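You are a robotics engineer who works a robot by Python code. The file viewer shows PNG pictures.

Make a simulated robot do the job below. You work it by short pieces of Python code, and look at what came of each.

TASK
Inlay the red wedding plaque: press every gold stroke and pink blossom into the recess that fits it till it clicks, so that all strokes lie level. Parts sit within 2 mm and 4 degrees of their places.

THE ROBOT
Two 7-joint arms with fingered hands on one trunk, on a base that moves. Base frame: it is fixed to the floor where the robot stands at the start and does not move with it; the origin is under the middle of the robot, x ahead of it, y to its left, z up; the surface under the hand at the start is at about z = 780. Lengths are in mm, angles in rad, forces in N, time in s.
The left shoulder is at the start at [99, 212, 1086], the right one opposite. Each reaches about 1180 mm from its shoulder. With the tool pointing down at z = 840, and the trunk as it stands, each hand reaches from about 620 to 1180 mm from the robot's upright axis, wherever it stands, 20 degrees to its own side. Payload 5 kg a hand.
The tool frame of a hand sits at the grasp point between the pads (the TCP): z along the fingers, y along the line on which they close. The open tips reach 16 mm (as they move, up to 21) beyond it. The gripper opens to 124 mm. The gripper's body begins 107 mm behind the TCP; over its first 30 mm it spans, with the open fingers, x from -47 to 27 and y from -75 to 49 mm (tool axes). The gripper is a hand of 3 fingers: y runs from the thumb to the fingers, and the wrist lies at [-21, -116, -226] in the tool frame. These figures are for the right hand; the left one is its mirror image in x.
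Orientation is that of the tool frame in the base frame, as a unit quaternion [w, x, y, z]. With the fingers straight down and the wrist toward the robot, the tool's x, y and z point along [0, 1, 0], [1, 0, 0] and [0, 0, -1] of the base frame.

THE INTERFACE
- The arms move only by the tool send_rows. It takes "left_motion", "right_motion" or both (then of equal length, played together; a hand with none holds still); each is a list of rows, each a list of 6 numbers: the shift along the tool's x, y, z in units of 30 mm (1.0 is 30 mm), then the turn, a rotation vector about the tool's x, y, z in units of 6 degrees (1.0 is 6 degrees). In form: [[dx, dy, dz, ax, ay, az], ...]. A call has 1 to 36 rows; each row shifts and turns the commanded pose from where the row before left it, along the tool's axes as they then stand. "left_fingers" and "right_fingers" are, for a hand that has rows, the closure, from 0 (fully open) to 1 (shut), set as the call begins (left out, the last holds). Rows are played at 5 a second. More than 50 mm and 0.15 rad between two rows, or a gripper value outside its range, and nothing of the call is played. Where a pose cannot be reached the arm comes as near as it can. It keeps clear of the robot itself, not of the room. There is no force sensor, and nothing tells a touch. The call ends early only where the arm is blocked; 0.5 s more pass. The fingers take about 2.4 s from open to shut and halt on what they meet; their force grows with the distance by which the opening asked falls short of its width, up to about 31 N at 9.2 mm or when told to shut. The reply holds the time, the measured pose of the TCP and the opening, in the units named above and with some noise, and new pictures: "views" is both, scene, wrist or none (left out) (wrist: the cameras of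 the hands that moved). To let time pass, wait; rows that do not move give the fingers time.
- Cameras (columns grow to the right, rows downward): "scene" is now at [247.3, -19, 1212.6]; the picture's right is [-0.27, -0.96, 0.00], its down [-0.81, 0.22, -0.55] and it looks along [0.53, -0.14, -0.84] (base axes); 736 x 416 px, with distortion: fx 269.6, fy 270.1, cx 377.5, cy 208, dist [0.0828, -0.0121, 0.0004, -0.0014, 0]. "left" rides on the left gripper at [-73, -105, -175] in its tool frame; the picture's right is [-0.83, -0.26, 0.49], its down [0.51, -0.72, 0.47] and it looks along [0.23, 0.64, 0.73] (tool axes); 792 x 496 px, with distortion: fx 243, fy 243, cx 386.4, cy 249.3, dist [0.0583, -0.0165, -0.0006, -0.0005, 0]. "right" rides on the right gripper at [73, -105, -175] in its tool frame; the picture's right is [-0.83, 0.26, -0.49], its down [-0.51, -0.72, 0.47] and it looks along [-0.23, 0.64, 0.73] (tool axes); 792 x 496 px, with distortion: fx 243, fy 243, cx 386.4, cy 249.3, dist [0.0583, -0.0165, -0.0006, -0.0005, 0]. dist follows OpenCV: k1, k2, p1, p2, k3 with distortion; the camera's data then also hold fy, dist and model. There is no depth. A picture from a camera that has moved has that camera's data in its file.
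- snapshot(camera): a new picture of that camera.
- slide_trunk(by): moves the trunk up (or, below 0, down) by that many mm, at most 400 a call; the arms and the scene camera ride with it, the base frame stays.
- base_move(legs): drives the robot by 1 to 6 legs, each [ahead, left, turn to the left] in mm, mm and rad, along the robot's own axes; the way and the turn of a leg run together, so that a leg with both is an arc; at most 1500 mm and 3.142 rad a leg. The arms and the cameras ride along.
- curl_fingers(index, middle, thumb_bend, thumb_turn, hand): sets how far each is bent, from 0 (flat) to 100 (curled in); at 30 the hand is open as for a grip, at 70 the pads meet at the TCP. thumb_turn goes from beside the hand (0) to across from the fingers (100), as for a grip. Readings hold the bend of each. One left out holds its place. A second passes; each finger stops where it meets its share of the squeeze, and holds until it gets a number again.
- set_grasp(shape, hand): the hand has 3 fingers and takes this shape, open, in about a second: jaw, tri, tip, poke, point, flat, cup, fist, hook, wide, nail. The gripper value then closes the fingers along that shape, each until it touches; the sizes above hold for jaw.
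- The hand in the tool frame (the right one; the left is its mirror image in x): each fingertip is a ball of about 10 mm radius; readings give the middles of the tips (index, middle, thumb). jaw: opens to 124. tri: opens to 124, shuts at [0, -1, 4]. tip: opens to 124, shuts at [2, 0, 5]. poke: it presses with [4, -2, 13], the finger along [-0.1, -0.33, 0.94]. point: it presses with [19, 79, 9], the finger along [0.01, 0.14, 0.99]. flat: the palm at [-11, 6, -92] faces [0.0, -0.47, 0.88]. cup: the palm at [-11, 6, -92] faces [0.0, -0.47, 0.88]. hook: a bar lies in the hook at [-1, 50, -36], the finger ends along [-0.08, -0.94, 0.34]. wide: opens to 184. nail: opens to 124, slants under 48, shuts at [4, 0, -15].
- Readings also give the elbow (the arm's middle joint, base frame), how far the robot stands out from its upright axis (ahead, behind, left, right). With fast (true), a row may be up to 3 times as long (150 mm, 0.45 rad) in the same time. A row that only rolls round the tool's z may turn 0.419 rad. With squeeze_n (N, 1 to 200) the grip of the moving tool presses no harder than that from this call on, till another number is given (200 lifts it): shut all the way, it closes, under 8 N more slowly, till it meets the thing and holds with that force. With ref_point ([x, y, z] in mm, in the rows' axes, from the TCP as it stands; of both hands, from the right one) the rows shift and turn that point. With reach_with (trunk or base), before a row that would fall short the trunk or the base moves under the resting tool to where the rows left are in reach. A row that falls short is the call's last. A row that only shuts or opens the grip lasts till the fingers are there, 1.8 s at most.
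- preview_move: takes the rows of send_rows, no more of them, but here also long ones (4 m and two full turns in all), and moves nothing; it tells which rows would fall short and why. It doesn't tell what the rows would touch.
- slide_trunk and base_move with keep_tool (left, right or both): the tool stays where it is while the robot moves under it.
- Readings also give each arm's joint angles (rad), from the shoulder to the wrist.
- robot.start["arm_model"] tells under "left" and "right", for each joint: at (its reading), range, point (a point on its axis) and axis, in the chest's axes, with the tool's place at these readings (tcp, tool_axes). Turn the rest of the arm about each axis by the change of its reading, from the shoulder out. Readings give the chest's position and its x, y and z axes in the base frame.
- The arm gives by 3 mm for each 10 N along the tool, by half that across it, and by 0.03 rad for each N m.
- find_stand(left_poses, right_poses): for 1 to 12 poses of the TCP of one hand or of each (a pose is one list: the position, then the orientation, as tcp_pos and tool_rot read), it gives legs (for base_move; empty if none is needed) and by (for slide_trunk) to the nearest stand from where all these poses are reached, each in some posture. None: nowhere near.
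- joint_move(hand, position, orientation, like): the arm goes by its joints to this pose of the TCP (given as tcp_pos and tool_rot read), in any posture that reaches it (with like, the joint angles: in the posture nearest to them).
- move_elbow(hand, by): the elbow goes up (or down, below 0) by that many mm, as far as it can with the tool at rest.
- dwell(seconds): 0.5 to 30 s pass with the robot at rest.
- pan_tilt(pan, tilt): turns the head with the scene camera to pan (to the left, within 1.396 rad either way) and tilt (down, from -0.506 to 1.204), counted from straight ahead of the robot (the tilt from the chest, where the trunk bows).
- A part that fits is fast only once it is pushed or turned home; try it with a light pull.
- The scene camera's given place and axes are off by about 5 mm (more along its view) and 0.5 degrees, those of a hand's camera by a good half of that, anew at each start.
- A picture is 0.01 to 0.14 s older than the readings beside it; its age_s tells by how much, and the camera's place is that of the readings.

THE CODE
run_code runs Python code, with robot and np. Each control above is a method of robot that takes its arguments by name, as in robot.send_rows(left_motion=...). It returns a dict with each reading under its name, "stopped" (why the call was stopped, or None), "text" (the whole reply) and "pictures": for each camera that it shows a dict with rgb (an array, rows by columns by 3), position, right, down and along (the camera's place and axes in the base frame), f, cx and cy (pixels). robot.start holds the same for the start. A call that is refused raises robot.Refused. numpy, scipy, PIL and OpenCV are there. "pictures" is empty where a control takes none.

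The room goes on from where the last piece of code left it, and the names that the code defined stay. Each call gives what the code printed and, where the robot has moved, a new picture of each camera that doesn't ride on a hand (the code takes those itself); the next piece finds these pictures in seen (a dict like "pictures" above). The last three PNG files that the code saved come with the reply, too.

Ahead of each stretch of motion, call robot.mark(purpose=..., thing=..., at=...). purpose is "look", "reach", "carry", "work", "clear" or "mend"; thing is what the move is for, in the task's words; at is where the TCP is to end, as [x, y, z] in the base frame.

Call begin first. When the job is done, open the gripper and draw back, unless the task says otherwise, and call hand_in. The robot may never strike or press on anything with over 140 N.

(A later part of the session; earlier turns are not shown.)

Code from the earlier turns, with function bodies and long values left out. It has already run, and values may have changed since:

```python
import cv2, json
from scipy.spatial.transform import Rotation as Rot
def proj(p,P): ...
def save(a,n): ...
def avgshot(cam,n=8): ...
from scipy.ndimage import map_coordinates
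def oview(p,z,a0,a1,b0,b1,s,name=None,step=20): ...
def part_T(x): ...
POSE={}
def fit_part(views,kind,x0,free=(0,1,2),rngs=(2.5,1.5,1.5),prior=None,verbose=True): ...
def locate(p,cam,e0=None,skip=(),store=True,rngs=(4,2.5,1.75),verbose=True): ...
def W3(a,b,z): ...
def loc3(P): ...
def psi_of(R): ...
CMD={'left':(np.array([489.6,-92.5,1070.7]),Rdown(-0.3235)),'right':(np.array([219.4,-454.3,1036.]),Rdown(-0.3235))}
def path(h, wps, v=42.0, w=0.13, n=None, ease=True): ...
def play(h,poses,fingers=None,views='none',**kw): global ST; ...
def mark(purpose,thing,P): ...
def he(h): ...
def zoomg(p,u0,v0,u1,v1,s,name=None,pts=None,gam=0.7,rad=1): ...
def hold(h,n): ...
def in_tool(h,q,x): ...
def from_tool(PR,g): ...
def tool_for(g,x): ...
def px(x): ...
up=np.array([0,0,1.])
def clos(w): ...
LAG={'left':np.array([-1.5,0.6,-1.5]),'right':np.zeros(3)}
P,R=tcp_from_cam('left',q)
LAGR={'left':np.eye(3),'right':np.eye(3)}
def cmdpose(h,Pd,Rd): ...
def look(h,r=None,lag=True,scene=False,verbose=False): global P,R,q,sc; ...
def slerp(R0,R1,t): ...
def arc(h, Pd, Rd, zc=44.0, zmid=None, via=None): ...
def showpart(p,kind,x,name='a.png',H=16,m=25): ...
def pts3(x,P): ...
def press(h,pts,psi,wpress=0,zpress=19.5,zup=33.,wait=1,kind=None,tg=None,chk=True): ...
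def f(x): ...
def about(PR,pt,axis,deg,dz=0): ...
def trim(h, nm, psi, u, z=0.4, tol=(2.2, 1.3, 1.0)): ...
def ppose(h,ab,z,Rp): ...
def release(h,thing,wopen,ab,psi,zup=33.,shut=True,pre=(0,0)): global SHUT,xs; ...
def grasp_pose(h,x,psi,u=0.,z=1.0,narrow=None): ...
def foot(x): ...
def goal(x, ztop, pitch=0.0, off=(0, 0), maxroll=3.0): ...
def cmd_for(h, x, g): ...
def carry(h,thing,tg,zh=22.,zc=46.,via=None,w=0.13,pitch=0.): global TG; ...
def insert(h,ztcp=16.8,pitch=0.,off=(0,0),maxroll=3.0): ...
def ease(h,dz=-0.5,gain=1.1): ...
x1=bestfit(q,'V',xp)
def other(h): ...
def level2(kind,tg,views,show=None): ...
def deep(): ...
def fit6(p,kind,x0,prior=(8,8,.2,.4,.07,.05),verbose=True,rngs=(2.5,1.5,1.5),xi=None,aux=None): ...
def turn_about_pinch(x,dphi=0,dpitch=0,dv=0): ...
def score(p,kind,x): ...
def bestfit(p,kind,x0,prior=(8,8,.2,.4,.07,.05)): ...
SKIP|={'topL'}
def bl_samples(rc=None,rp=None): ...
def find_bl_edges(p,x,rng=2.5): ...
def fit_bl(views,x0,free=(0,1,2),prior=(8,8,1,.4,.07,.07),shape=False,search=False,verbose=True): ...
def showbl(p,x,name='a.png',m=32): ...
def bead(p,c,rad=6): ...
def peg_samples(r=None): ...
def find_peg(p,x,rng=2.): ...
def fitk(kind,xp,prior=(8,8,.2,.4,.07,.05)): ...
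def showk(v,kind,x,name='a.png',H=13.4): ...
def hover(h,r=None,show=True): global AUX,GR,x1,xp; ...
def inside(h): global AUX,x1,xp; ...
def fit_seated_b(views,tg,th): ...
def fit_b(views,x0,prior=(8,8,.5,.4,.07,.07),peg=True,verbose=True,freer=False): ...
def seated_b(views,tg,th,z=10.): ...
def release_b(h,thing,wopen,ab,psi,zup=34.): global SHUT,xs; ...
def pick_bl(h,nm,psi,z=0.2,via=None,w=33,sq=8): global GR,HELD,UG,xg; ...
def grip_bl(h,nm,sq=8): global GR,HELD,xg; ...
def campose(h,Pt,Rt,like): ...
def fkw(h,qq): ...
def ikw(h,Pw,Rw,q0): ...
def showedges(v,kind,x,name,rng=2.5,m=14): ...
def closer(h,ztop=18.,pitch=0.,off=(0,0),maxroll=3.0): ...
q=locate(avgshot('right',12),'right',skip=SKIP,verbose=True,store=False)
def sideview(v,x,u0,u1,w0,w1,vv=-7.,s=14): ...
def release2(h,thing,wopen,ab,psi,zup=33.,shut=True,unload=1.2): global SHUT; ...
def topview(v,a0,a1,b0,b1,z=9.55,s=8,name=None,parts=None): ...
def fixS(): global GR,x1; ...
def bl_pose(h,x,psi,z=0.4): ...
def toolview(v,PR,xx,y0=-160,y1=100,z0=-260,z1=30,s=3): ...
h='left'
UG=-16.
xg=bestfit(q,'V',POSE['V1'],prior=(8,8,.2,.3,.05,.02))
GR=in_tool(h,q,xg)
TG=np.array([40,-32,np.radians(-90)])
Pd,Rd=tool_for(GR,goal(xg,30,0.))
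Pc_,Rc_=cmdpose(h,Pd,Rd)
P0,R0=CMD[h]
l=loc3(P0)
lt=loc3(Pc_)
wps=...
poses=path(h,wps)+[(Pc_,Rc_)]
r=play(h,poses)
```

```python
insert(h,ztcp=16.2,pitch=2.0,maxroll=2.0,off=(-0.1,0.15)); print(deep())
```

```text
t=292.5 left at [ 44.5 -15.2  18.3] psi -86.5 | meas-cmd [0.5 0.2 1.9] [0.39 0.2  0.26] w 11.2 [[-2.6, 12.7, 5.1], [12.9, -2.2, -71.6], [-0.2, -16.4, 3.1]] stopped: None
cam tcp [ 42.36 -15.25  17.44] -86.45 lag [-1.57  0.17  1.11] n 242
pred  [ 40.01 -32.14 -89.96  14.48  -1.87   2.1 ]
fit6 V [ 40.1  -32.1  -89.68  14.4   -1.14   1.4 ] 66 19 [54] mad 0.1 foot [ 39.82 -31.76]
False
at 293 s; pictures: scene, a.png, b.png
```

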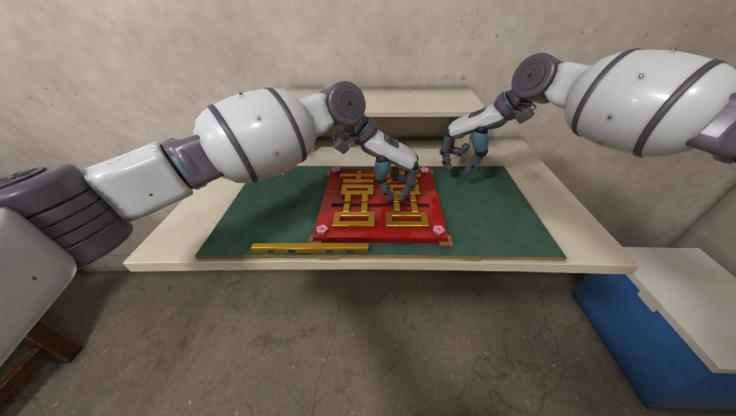

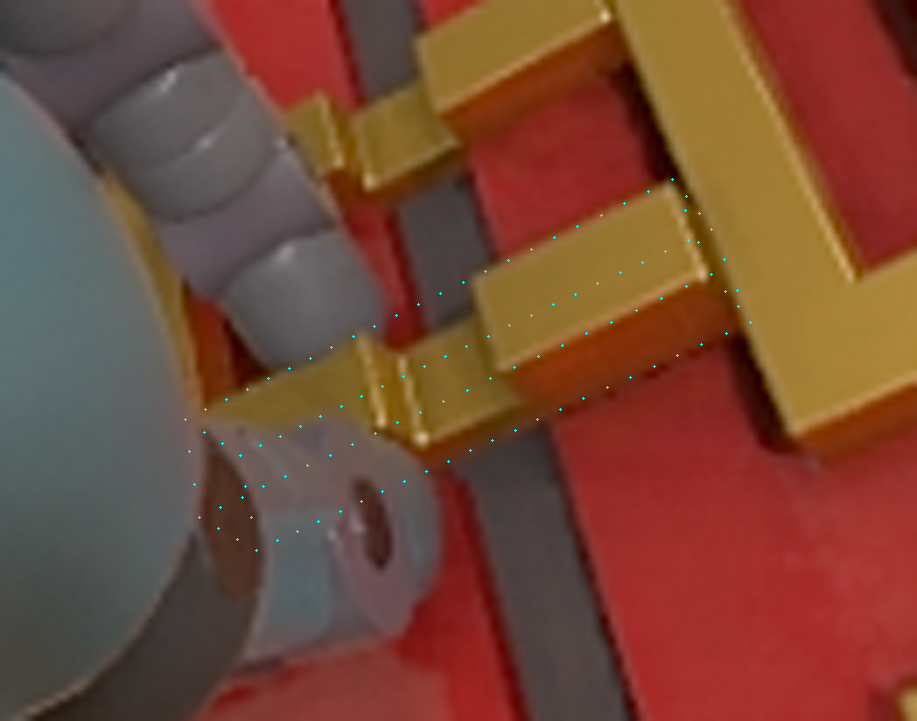

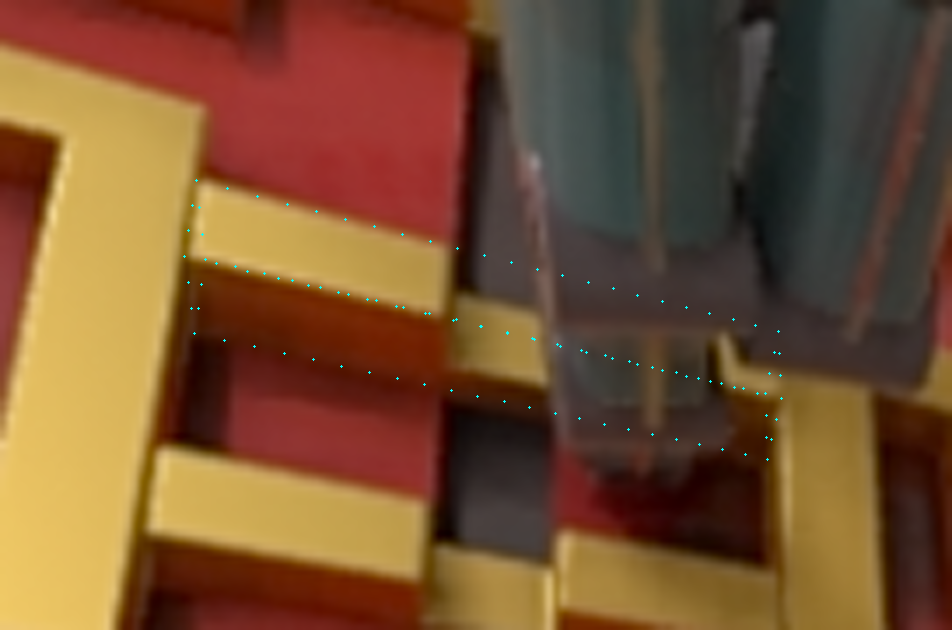

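```python
c_,Rp_=part_T(x1); pin=pts3(x1,np.array([[UG,0,-5.]]))[0]+(CMD[h][0]-P)
A=about(CMD[h],pin,Rp_[:,1],2.2,dz=0.3)
r=play(h,[A]); inside(h)
if x1[3]<14.3 and np.all(abs(foot(x1)-TG[:2])<0.9):
    LAG[h]=np.array([-1.2,0.1,-0.2]); LAGR[h]=np.eye(3)
    xl=release2(h,'gold stroke (notched upright)',18,(40,-17),-88,shut=True,unload=0.3)
```

```text
t=293.0 left at [ 43.4 -14.   16.5] psi -86.6 | meas-cmd [-0.5  1.7 -0.2] [0.46 0.21 0.18] w 11.3 [[-2.6, 12.7, 5.1], [12.9, -2.2, -71.6], [-0.2, -16.4, 3.1]] stopped: None
cam tcp [ 42.48 -15.81  17.62] -86.56 lag [-1.45 -0.1   0.96] n 238
pred  [ 40.11 -32.59 -89.98  14.08  -2.09   4.09]
fit6 V [ 40.18 -32.48 -89.78  14.11  -1.64   3.12] 68 19 [52] mad 0.11 foot [ 39.78 -31.72]
t=295.3 left at [ 41.8 -12.7  31.7] psi -88.3 | meas-cmd [ 0.7  1.4 -1.5] [0.24 0.08 0.25] w 17.2 [[-1.8, 17.5, 5.2], [11.4, -3.7, -61.8], [-0.4, -19.7, 4.6]] stopped: None
cam tcp [ 41.21 -13.63  31.96] -88.3 lag [ 0.11  0.47 -1.24] n 254
V [ 39.82 -32.08 -90.54  10.66   0.     0.01] [73, 51] mad 0.07 bias [-0.03 -0.29]
   ends [10.66 10.65]
at 295 s; pictures: scene, a.png, b.png
```

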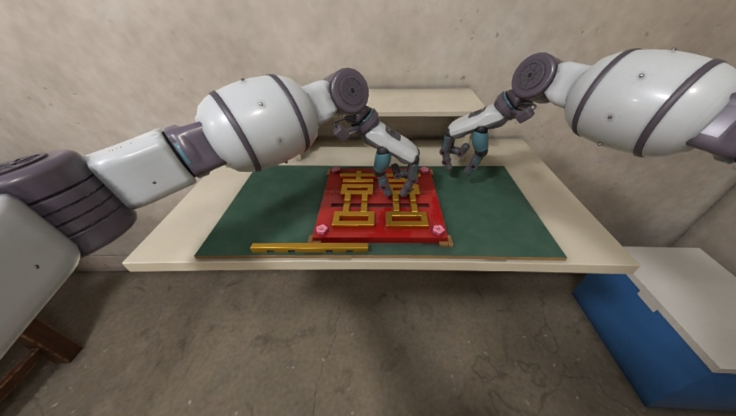

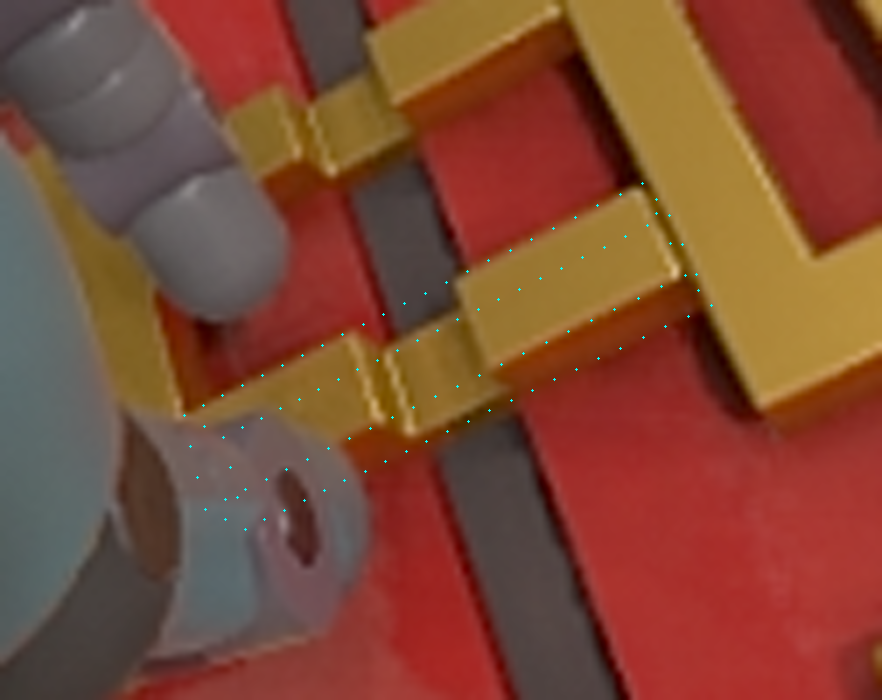

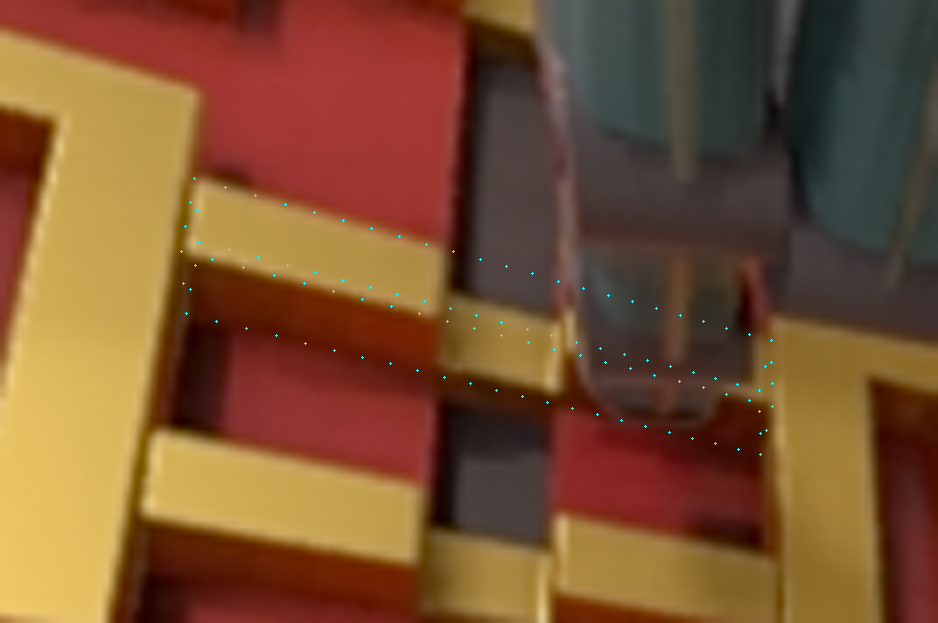

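```python
LAG[h]=np.array([-0.6,0.3,-0.6])
press(h,[(40,-17)],-88,wpress=0,wait=2,zpress=17.0,chk=False)
look(h,None,lag=False); o=other(h); xl=level2('V',TG,[q,o])
save(np.vstack([topview(o,20,110,-80,15,s=5),topview(q,20,110,-80,15,s=5)]),'a.png')
```

```text
t=297.0 left at [ 41.7 -13.2  22.9] psi -87.7 | meas-cmd [1.2 1.1 5.3] [ 0.12  0.27 -0.03] w 0.0 [[-4.0, 6.3, 5.3], [12.5, -4.1, -63.9], [1.1, -8.2, 4.1]] stopped: None
cam tcp [ 40.05 -14.36  23.66] -87.67 lag [-0.45 -0.06  6.06] n 256
V [ 39.57 -32.07 -89.32   9.24   0.    -0.66] [51, 57] mad 0.1 bias [-0.01 -0.27]
   ends [8.83 9.65]
at 297 s; pictures: scene, a.png
```

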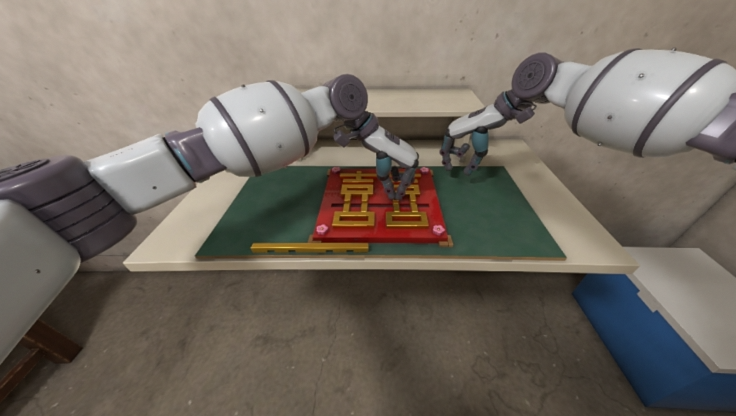

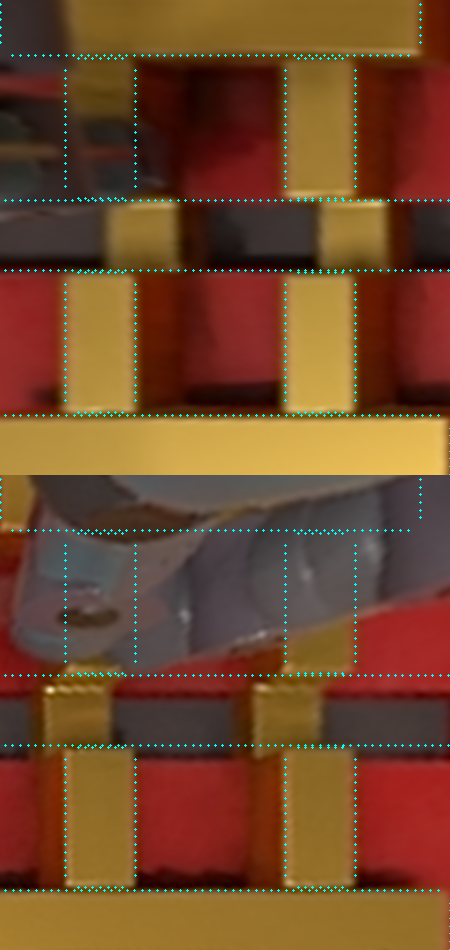

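```python
SKIP.add('vRl')
sc=locate(avgshot('scene',24),'scene',skip=SKIP,verbose=True,store=False); o=locate(avgshot('right',12),'right',skip=SKIP,verbose=True,store=False)
xL,_=fit_part([sc],'LONG',POSE['LONG']); print(POSE['LONG'])
xl6=np.r_[POSE['LONG'],np.zeros(6-len(POSE['LONG']))]
def sideview2(v,x,u0,u1,w0,w1,vv=-7.,s=4):
    U,Wd=np.meshgrid(np.arange(u0,u1,1/s),np.arange(w1,w0,-1/s)); Pw=pts3(x,np.c_[U.ravel(),np.full(U.size,vv),Wd.ravel()]); uv=proj(v,Pw)
    im=np.stack([map_coordinates(v['rgb'][...,c].astype(np.float32),[uv[:,1],uv[:,0]],order=3,mode='nearest') for c in range(3)],-1).reshape(*U.shape,3)
    im=(255*(np.clip(im,0,255)/255)**0.7).astype(np.uint8).copy()
    for u in(-124,-91.3,-76.7,-47.3,-32.7,32.7,47.3,76.7,91.3,124):
        if u0<u<u1:
            for w_ in np.arange(-8,-16.1,-2): cv2.circle(im,(int((u-u0)*s),int((w1-w_)*s)),1,(0,255,255),-1)
    return im
save(sideview2(sc,xl6,-135,135,-30,30),'a.png')
oview(o,-12,120,190,-180,-100,8,'b.png',10)
oview(sc,-12,-200,-100,-190,-100,8,'c.png',10)
```

```text
scene n 333 mad 0.06 e [-1.79  2.69 -7.36] [ 0.26 -0.36 -0.24]
right n 266 mad 0.088 e [ 1.28 -1.13  1.61] [ 0.01 -0.04  0.19]
LONG [-150.23 -167.81   -0.2    -2.7     0.      0.  ] [322] mad 0.18 bias [0.7 0. ]
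[-149.67055677 -166.84788907    0.00002432   -2.7           0.
    0.        ]
at 297 s; pictures: a.png, b.png, c.png
```

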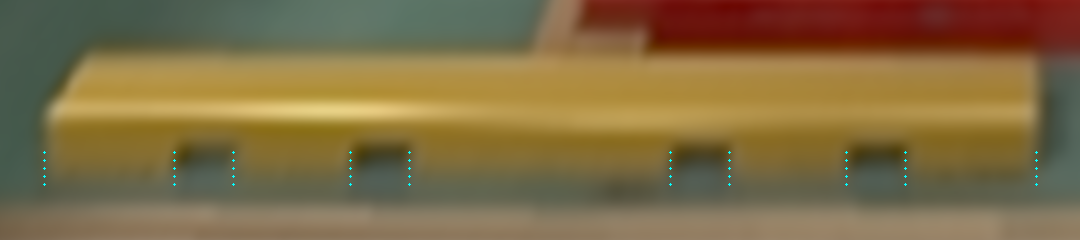

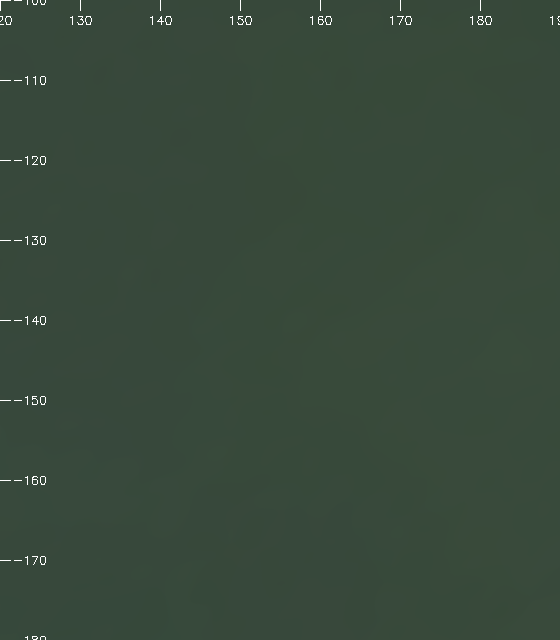

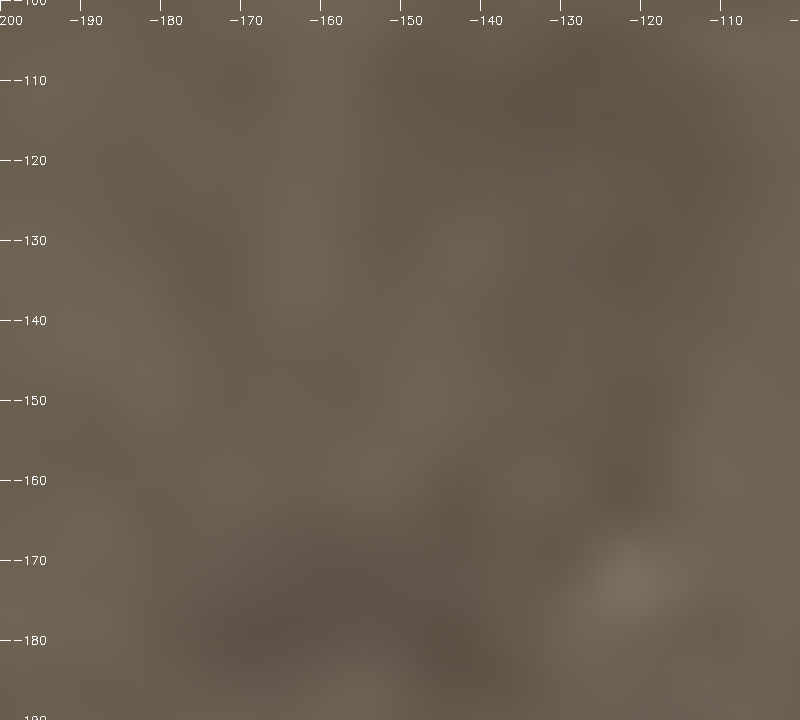

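```python
ims=[]
for v in (o,q,sc):
    im=topview(v,120,180,-175,-105,z=-11,s=7,parts=[]); 
    for a in range(120,180,10):
        cv2.putText(im,str(a),((a-120)*7,12),0,0.4,(255,255,255),1)
        for b in range(-170,-105,10): cv2.circle(im,((a-120)*7,(-105-b)*7),1,(0,255,255),-1)
    for b in range(-170,-105,10): cv2.putText(im,str(b),(2,(-105-b)*7),0,0.4,(255,255,255),1)
    ims.append(im)
save(np.hstack(ims),'a.png')
save(np.clip(o['rgb'],0,255).astype(np.uint8),'b.png'); save(np.clip(q['rgb'],0,255).astype(np.uint8),'c.png')
```

```text
at 297 s; pictures: a.png, b.png, c.png
```

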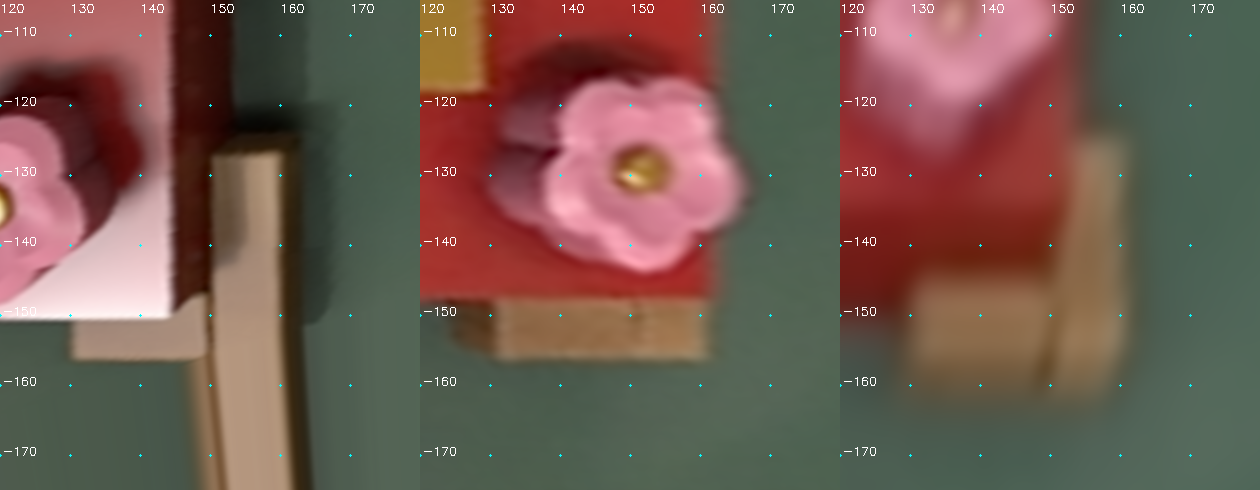

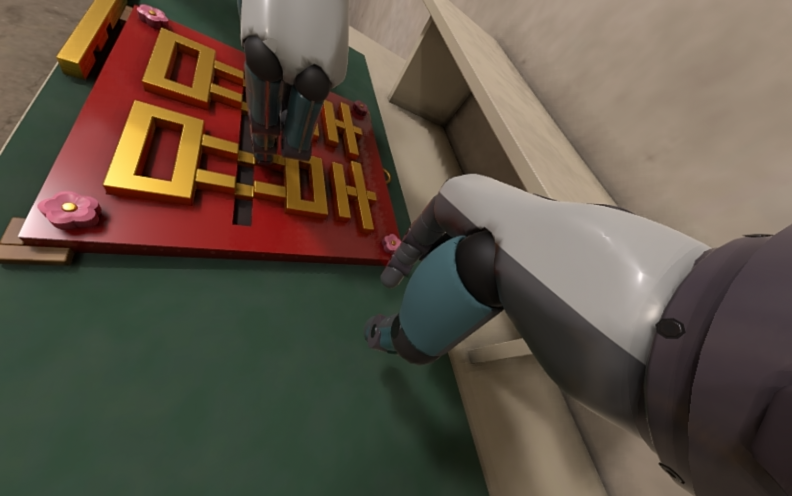

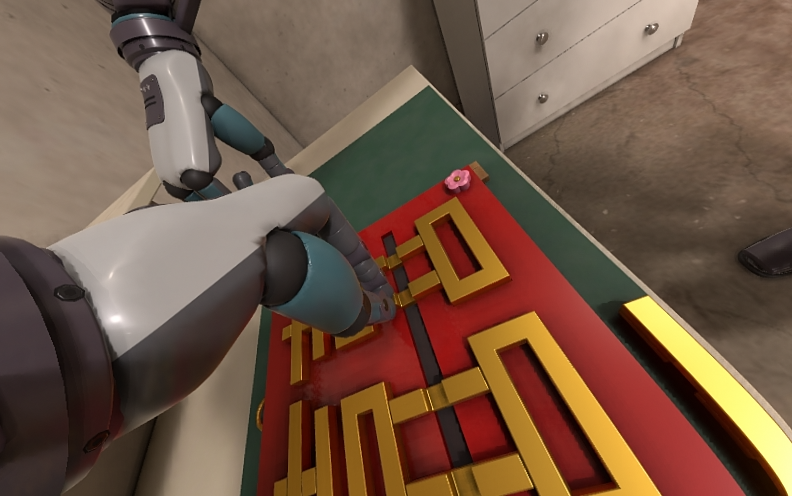

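```python
h='left'; UG=-21.5; NARROW=True
LAG[h]=np.array([-1.7,0.7,0.1]); LAGR[h]=Rot.from_rotvec(np.radians([0,0.3,0])).as_matrix()
Pd,Rd=grasp_pose(h,POSE['LONG'],3.5,UG,0.9,True); print(loc3(Pd))
mark('reach','gold stroke (long bar)',Pd); Pc_,Rc_=cmdpose(h,Pd,Rd)
r=play(h,path(h,arc(h,Pc_+1.5*up,Rc_,zc=46))+[(Pc_,Rc_)],fingers=clos(22))
if r['stopped']: raise RuntimeError('stopped')
look(h,r); POSE['LONG'],_=fit_part([q],'LONG',POSE['LONG'])
Pd,Rd=grasp_pose(h,POSE['LONG'],3.5,UG,0.9,True); print('err',np.round(R.T@(P-Pd),2))
xl6=np.r_[POSE['LONG'],np.zeros(6-len(POSE['LONG']))]
save(np.clip(q['rgb'],0,255).astype(np.uint8),'a.png'); save(sideview2(q,xl6,-20,135,-24,10,s=7),'b.png')
c=proj(q,P[None])[0]; zoomg(q,c[0]-50,c[1]-50,c[0]+60,c[1]+50,8,'c.png')
```

```text
[-172.09116168 -164.90098122    0.9       ]
t=301.1 left at [-171.8 -166.1    0.9] psi 3.2 | meas-cmd [-1.4 -0.5  0.1] [-0.21  0.37  0.35] w 23.1 [[-1.4, 21.4, 4.9], [12.0, -4.1, -56.9], [-0.8, -22.2, 2.7]] stopped: None
cam tcp [-173.17 -164.65    1.23] 3.09 lag [-2.78  0.95  0.43] n 227
LONG [-150.02 -166.65   -0.05   -2.7     0.      0.  ] [237] mad 0.07 bias [ 0.01 -0.01]
err [ 0.72  0.07 -0.32]
at 301 s; pictures: scene, a.png, b.png, c.png
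```

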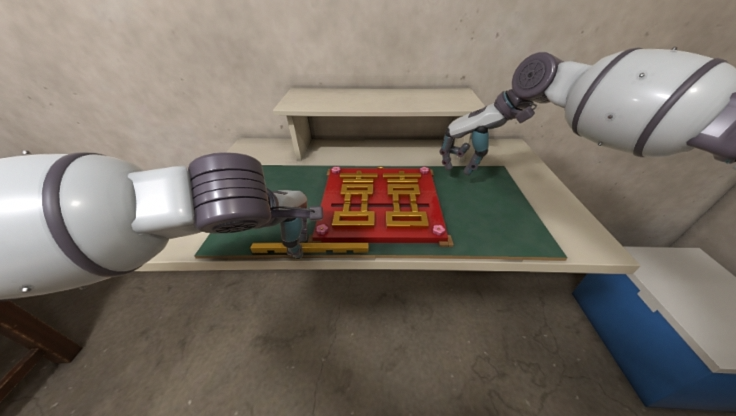

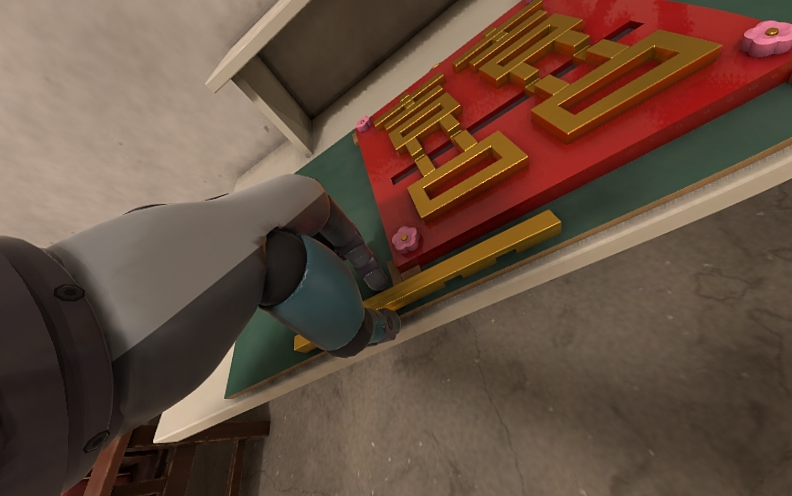

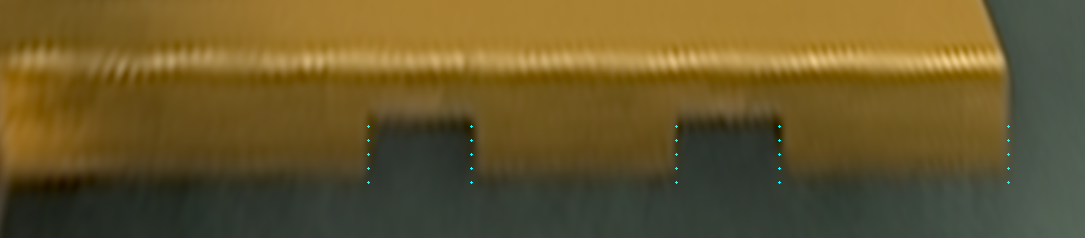

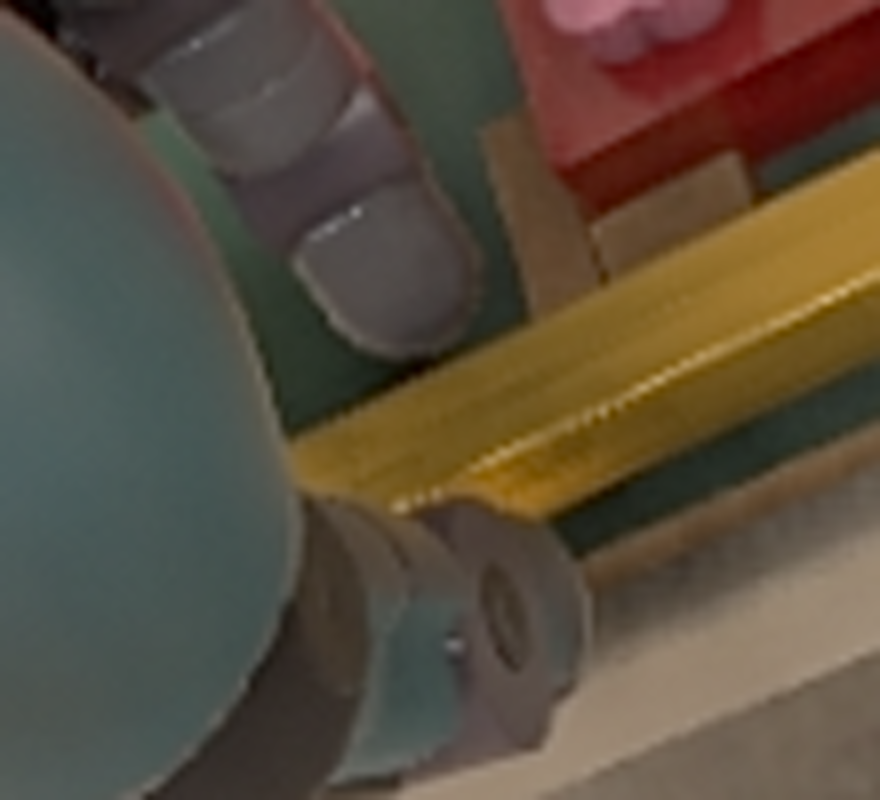

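```python
UG=-22.3
r=play(h,hold(h,3),fingers=1.0,squeeze_n=13)
look(h,r); xg=bestfit(q,'LONG',POSE['LONG'] if len(POSE['LONG'])==6 else xl6,prior=(8,8,.2,.3,.05,.02)); GR=in_tool(h,q,xg); HELD='LONG'; print('in tool',np.round(GR[0],2)); showpart(q,'LONG',xg,H=13.4)
```

```text
t=303.0 left at [-171.7 -166.2    1.1] psi 3.2 | meas-cmd [-1.3 -0.6  0.3] [-0.21  0.37  0.35] w 11.7 [[-2.8, 14.3, 4.9], [11.8, -5.6, -68.1], [0.3, -15.1, 3.2]] stopped: None
cam tcp [-173.06 -164.56    1.41] 3.06 lag [-2.66  1.04  0.61] n 231
fit6 LONG [-150.82 -166.76   -2.97   -1.96   -3.06   -0.38] 215 58 [] mad 0.08 foot [-150.77 -167.52]
in tool [-22.09  -3.45   3.26]
at 303 s; pictures: scene, a.png
```

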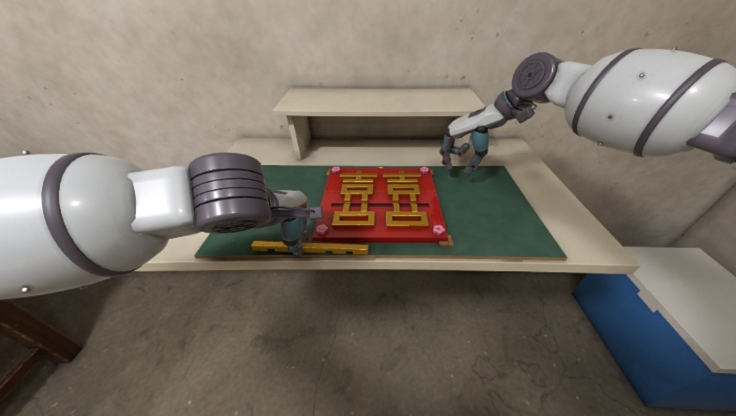

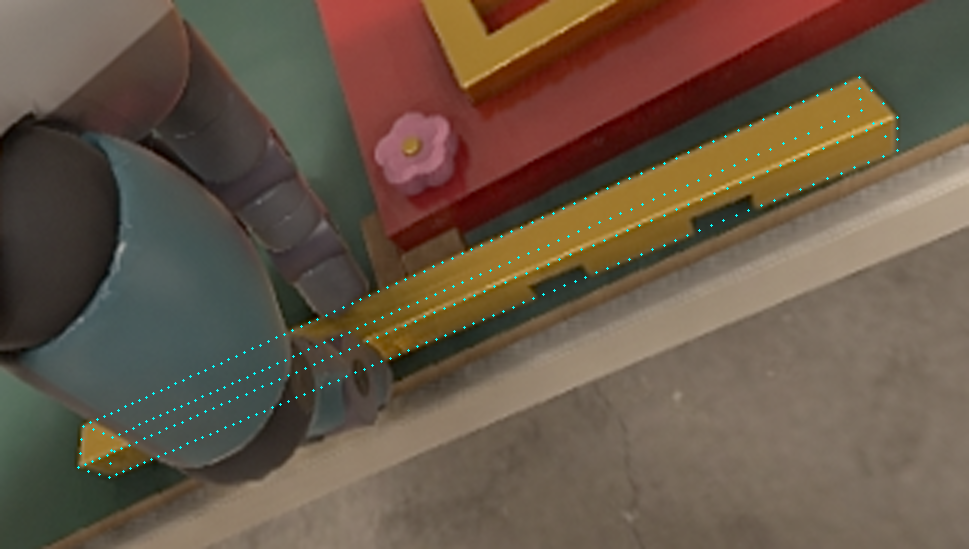

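```python
mark('carry','gold stroke (long bar)',W3(-22,-29,17))
P0,R0=CMD[h]
r=play(h,[(P0+3*up,R0),(P0+9*up,R0),(P0+16*up,R0)])
look(h,r); xp=from_tool((P,R),GR); print('pred',px(xp))
best=None
for dp in (0,2,4,6):
    x=bestfit(q,'LONG',turn_about_pinch(xp,0,np.radians(dp)),prior=(8,8,.2,.5,.05,.08)); s=score(q,'LONG',x)
    if best is None or s>best[0]: best=(s,x)
x1=best[1]; print(best[0],px(x1)); showpart(q,'LONG',x1,H=13.4)
sc=locate(avgshot('scene',8),'scene',skip=SKIP,verbose=False,store=False); showpart(sc,'LONG',x1,'b.png',H=13.4)
```

```text
t=304.0 left at [-170.9 -164.3   17.8] psi 3.2 | meas-cmd [-0.5  1.3  1. ] [-0.21  0.37  0.35] w 11.7 [[-2.8, 14.3, 4.9], [11.5, -3.6, -70.3], [0.3, -15.1, 3.2]] stopped: None
cam tcp [-171.96 -164.36   17.12] 3.04 lag [-1.57  1.24  0.32] n 300
pred [-149.73 -166.56   -2.98   13.77   -3.     -0.4 ]
fit6 LONG [-150.36 -166.78   -3.41   13.06   -4.03    2.03] 218 70 [] mad 0.08 foot [-150.91 -167.74]
fit6 LONG [-150.34 -166.77   -3.4    13.04   -4.05    2.04] 218 70 [] mad 0.08 foot [-150.9  -167.73]
fit6 LONG [-150.31 -166.77   -3.38   13.     -4.      2.07] 217 70 [] mad 0.08 foot [-150.88 -167.71]
fit6 LONG [-148.16 -167.46   -3.1    13.93   -3.68    2.58] 212 69 [] mad 0.07 foot [-148.83 -168.32]
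245.3411382539735 [-148.16 -167.46   -3.1    13.93   -3.68    2.58]
at 304 s; pictures: scene, a.png, b.png
```

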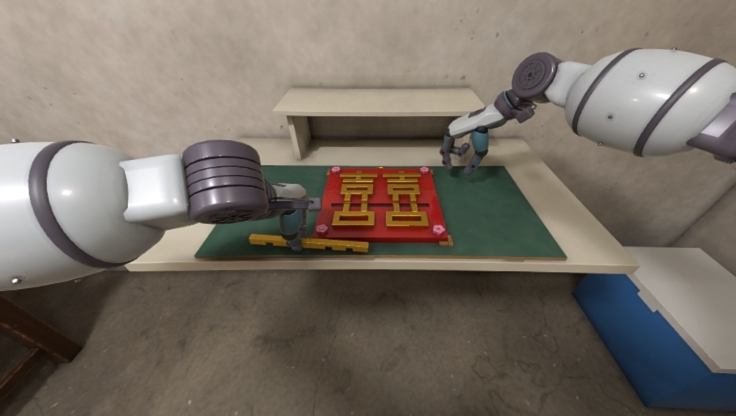

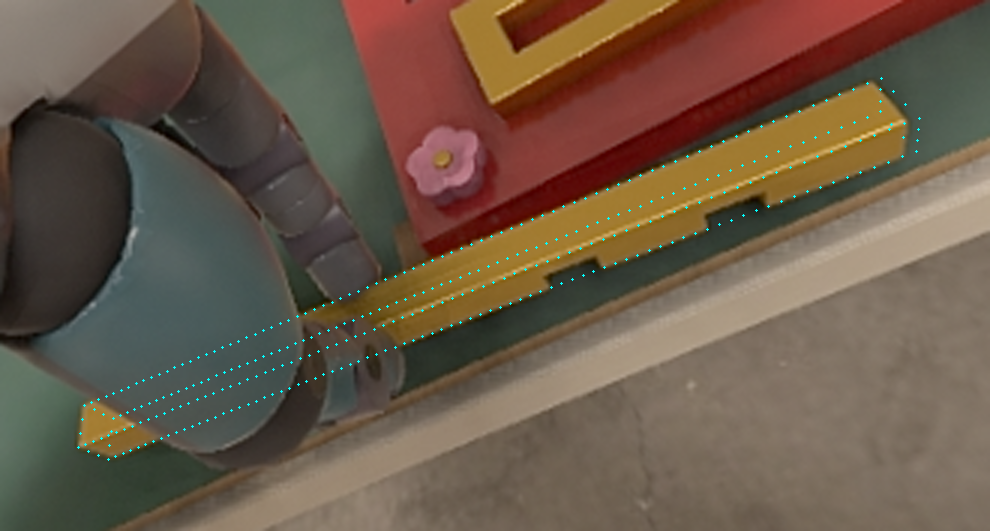

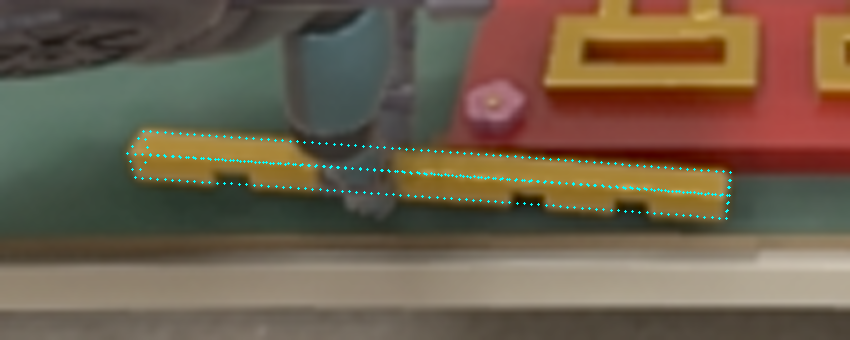

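```python
x1=bestfit(q,'LONG',xp,prior=(8,8,.2,.5,.05,.08)); GR=in_tool(h,q,x1); xg=x1.copy(); print(GR[0])
LAG[h]=np.array([-1.6,0.9,0.0]); LAGR[h]=Rot.from_rotvec(np.radians([0,0.3,0])).as_matrix()
TG=np.array([0,-32,0.]); Pd,Rd=tool_for(GR,goal(xg,33,1.2,maxroll=2.0)); Pc_,Rc_=cmdpose(h,Pd,Rd)
P0,R0=CMD[h]; l=loc3(P0); lt=loc3(Pc_); print(lt,psi_of(Rc_))
def mid(f,z): return W3(l[0]+(lt[0]-l[0])*f,l[1]+(lt[1]-l[1])*f,z),slerp(R0,Rc_,f)
poses=path(h,[mid(0.0,38),mid(0.12,52),mid(0.5,58),mid(0.92,50),(Pc_+1.5*up,Rc_)],v=30)+[(Pc_,Rc_)]
print([np.round(loc3(a)).tolist() for a,b in poses])
r=play(h,poses)
if r['stopped']: raise RuntimeError('stopped')
hover(h,r)
```

```text
fit6 LONG [-150.36 -166.78   -3.41   13.06   -4.03    2.03] 218 70 [] mad 0.08 foot [-150.91 -167.74]
[-21.44661154  -3.65609227   3.96652248]
[-19.87128341 -31.41209697  36.79063135] 6.481566315589432
[[-170.0, -166.0, 24.0], [-170.0, -166.0, 34.0], [-160.0, -156.0, 49.0], [-138.0, -137.0, 55.0], [-115.0, -116.0, 57.0], [-90.0, -94.0, 58.0], [-64.0, -71.0, 56.0], [-41.0, -51.0, 53.0], [-29.0, -40.0, 49.0], [-23.0, -34.0, 43.0], [-20.0, -31.0, 38.0], [-20.0, -31.0, 37.0]]
t=306.7 left at [-19.8 -30.5  35.3] psi 6.6 | meas-cmd [ 0.1  0.9 -1.5] [-0.19  0.03 -0.12] w 11.3 [[-2.8, 14.3, 4.9], [11.5, -3.6, -70.3], [0.3, -15.1, 3.2]] stopped: None
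cam tcp [-20.59 -29.23  35.82] 6.53 lag [-0.72  2.18 -0.97] n 247
pred  [  1.19 -30.21   0.03  32.1   -1.83   1.  ]
fit6 LONG [  2.42 -29.57   1.23  30.84  -1.83   3.63] 216 65 [285] mad 0.1 foot [  1.55 -30.04]
foot error [1.55 1.96] phi 1.23
at 307 s; pictures: scene, a.png, b.png
```

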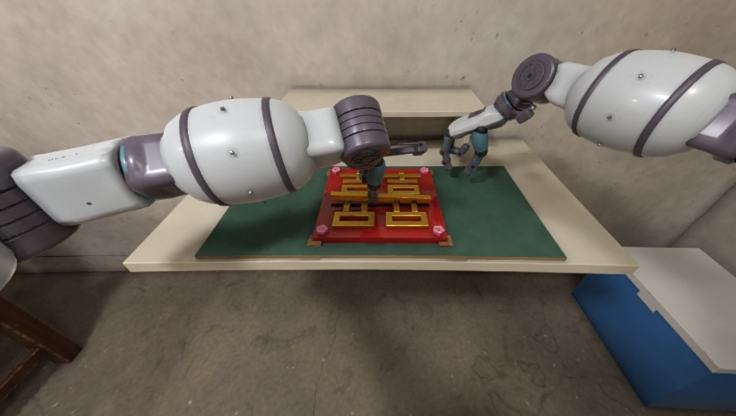

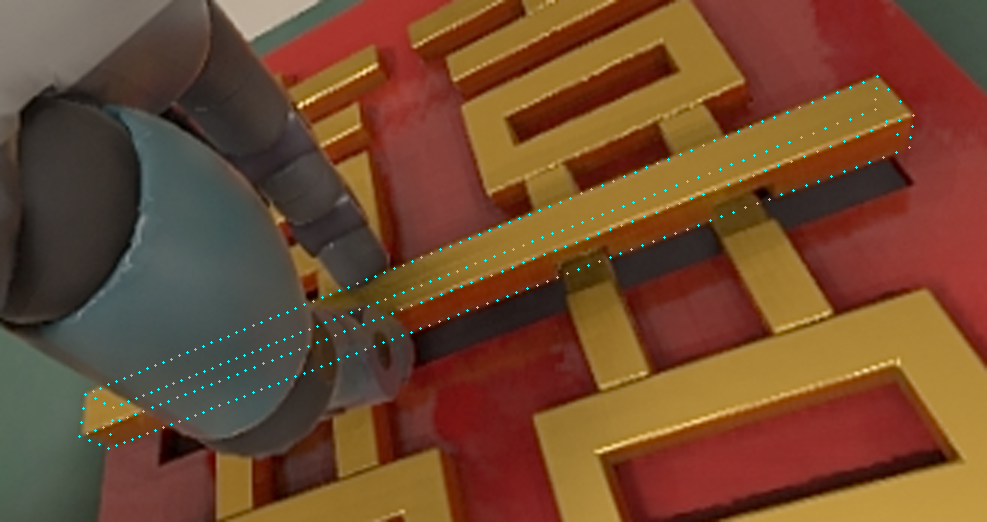

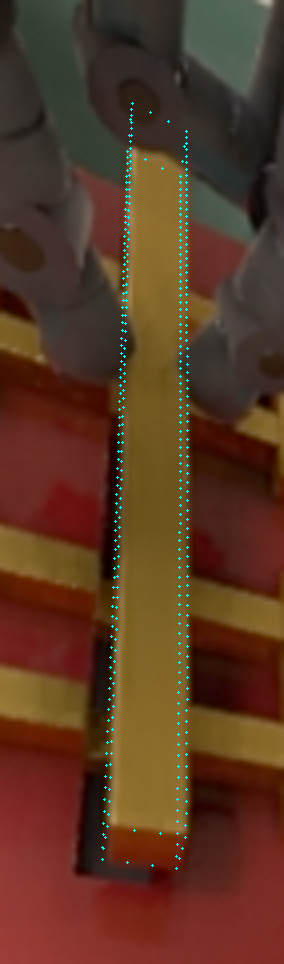

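```python
def cross(x):
    for u in (124,84,40,-40,-84,-124):
        t=loc3(pts3(x,np.array([[u,0,0.]]))[0]); c=loc3(pts3(x,np.array([[u,0,-8.]]))[0]); b=loc3(pts3(x,np.array([[u,0,-15.]]))[0])
        print(f"  u {u:5d} top {t[2]:5.2f} db(top,ceil,foot) {t[1]+32:5.2f} {c[1]+32:5.2f} {b[1]+32:5.2f} da(ceil,foot) {c[0]-u:5.2f} {b[0]-u:5.2f}")
def goalL(x,ztop,pitch,roll,da=0.,db=0.,dphi=0.):
    g=np.array([0,-32,np.radians(dphi),ztop,np.radians(roll),np.radians(pitch)])
    c=loc3(pts3(g,np.array([[0,0,-8.]]))[0]); b=loc3(pts3(g,np.array([[0,0,-14.]]))[0]); g[1]+=-32+db-c[1]; g[0]+=da-b[0]; return g
cross(x1)
A=cmd_for(h,x1,goalL(x1,29.5,2.0,-1.0)); P0,R0=CMD[h]
r=play(h,[((P0+A[0])/2+0.6*up,slerp(R0,A[1],.6)),A]); hover(h,r); cross(x1)
```

```text
u   124 top 22.99 db(top,ceil,foot)  4.96  4.69  4.46 da(ceil,foot)  1.65  1.21
  u    84 top 25.52 db(top,ceil,foot)  4.14  3.88  3.64 da(ceil,foot)  1.74  1.30
  u    40 top 28.31 db(top,ceil,foot)  3.24  2.98  2.74 da(ceil,foot)  1.83  1.40
  u   -40 top 33.37 db(top,ceil,foot)  1.61  1.34  1.11 da(ceil,foot)  2.01  1.57
  u   -84 top 36.16 db(top,ceil,foot)  0.71  0.44  0.21 da(ceil,foot)  2.11  1.67
  u  -124 top 38.69 db(top,ceil,foot) -0.11 -0.37 -0.61 da(ceil,foot)  2.20  1.76
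t=307.6 left at [-22.3 -32.   34.5] psi 5.4 | meas-cmd [-0.3  1.3 -0.3] [-0.13  0.11 -0.  ] w 11.3 [[-2.8, 14.3, 4.9], [11.5, -3.6, -70.3], [0.3, -15.1, 3.2]] stopped: None
cam tcp [-23.36 -31.12  34.61] 5.33 lag [-1.43  2.15 -0.2 ] n 241
pred  [ -0.24 -31.92  -0.06  30.2   -1.01   2.18]
fit6 LONG [ -0.28 -31.89   0.13  30.32  -0.36   1.91] 217 46 [297] mad 0.08 foot [ -0.74 -31.98]
foot error [-0.74  0.02] phi 0.13
  u   124 top 26.19 db(top,ceil,foot)  0.38  0.33  0.29 da(ceil,foot) -0.61 -0.85
  u    84 top 27.52 db(top,ceil,foot)  0.30  0.25  0.20 da(ceil,foot) -0.59 -0.82
  u    40 top 28.99 db(top,ceil,foot)  0.20  0.15  0.10 da(ceil,foot) -0.57 -0.80
  u   -40 top 31.65 db(top,ceil,foot)  0.03 -0.03 -0.07 da(ceil,foot) -0.52 -0.76
  u   -84 top 33.12 db(top,ceil,foot) -0.07 -0.12 -0.17 da(ceil,foot) -0.50 -0.73
  u  -124 top 34.45 db(top,ceil,foot) -0.16 -0.21 -0.25 da(ceil,foot) -0.48 -0.71
at 308 s; pictures: scene, a.png, b.png
```

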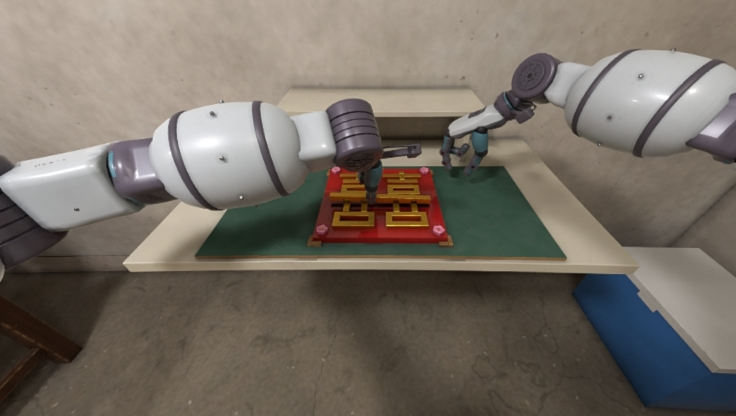

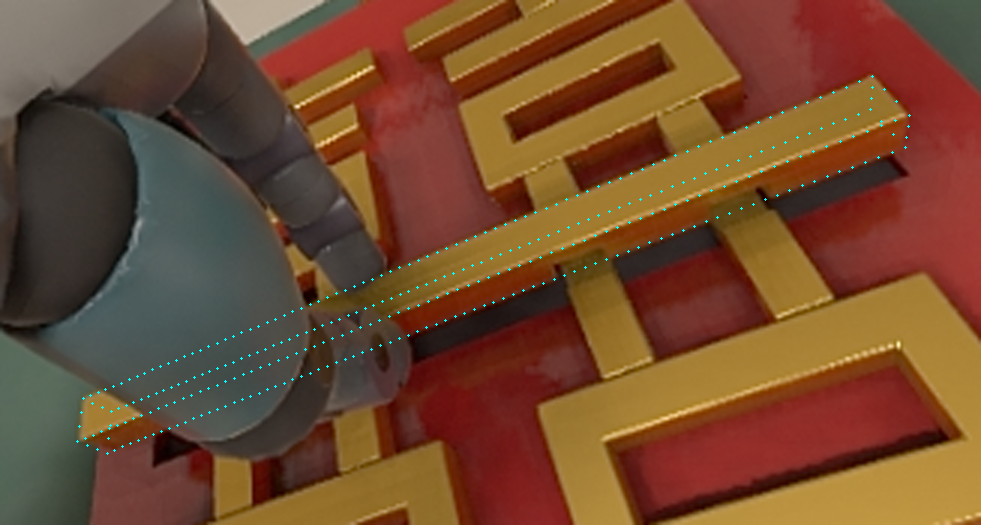

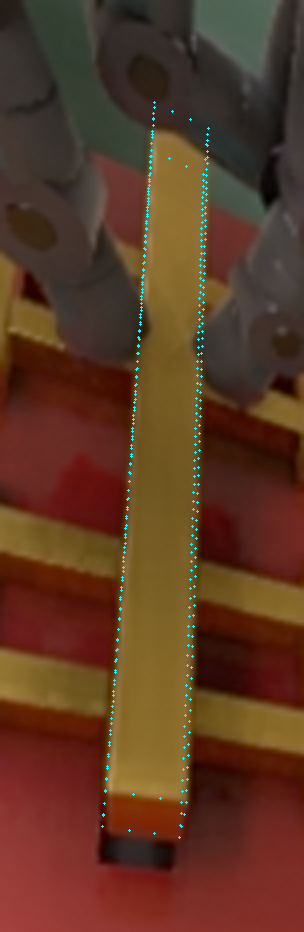

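```python
A=cmd_for(h,x1,goalL(x1,21.3,1.6,-0.4,da=-0.1)); P0,R0=CMD[h]; dz=A[0][2]-P0[2]
r=play(h,[(A[0]-dz*(1-t)*up,A[1]) for t in (0.12,0.45,0.8,1.)]); hover(h,r); cross(x1)
```

```text
t=308.7 left at [-20.8 -31.8  25.2] psi 5.4 | meas-cmd [ 0.5  1.4 -0.5] [-0.2   0.43 -0.11] w 11.3 [[-2.8, 14.3, 4.9], [11.5, -3.6, -70.3], [0.3, -15.1, 3.2]] stopped: None
cam tcp [-23.46 -31.18  25.09] 5.35 lag [-2.08  2.09 -0.57] n 228
pred  [ -0.37 -31.94   0.13  20.86  -0.41   1.77]
fit6 LONG [ -0.3  -31.94   0.25  21.07  -0.29   1.37] 216 38 [300] mad 0.09 foot [ -0.63 -32.01]
foot error [-0.63 -0.01] phi 0.25
  u   124 top 18.11 db(top,ceil,foot)  0.59  0.54  0.51 da(ceil,foot) -0.52 -0.69
  u    84 top 19.06 db(top,ceil,foot)  0.42  0.38  0.34 da(ceil,foot) -0.51 -0.68
  u    40 top 20.11 db(top,ceil,foot)  0.23  0.19  0.15 da(ceil,foot) -0.50 -0.67
  u   -40 top 22.02 db(top,ceil,foot) -0.11 -0.15 -0.19 da(ceil,foot) -0.48 -0.64
  u   -84 top 23.07 db(top,ceil,foot) -0.29 -0.34 -0.37 da(ceil,foot) -0.46 -0.63
  u  -124 top 24.03 db(top,ceil,foot) -0.46 -0.51 -0.54 da(ceil,foot) -0.45 -0.62
at 309 s; pictures: scene, a.png, b.png
```

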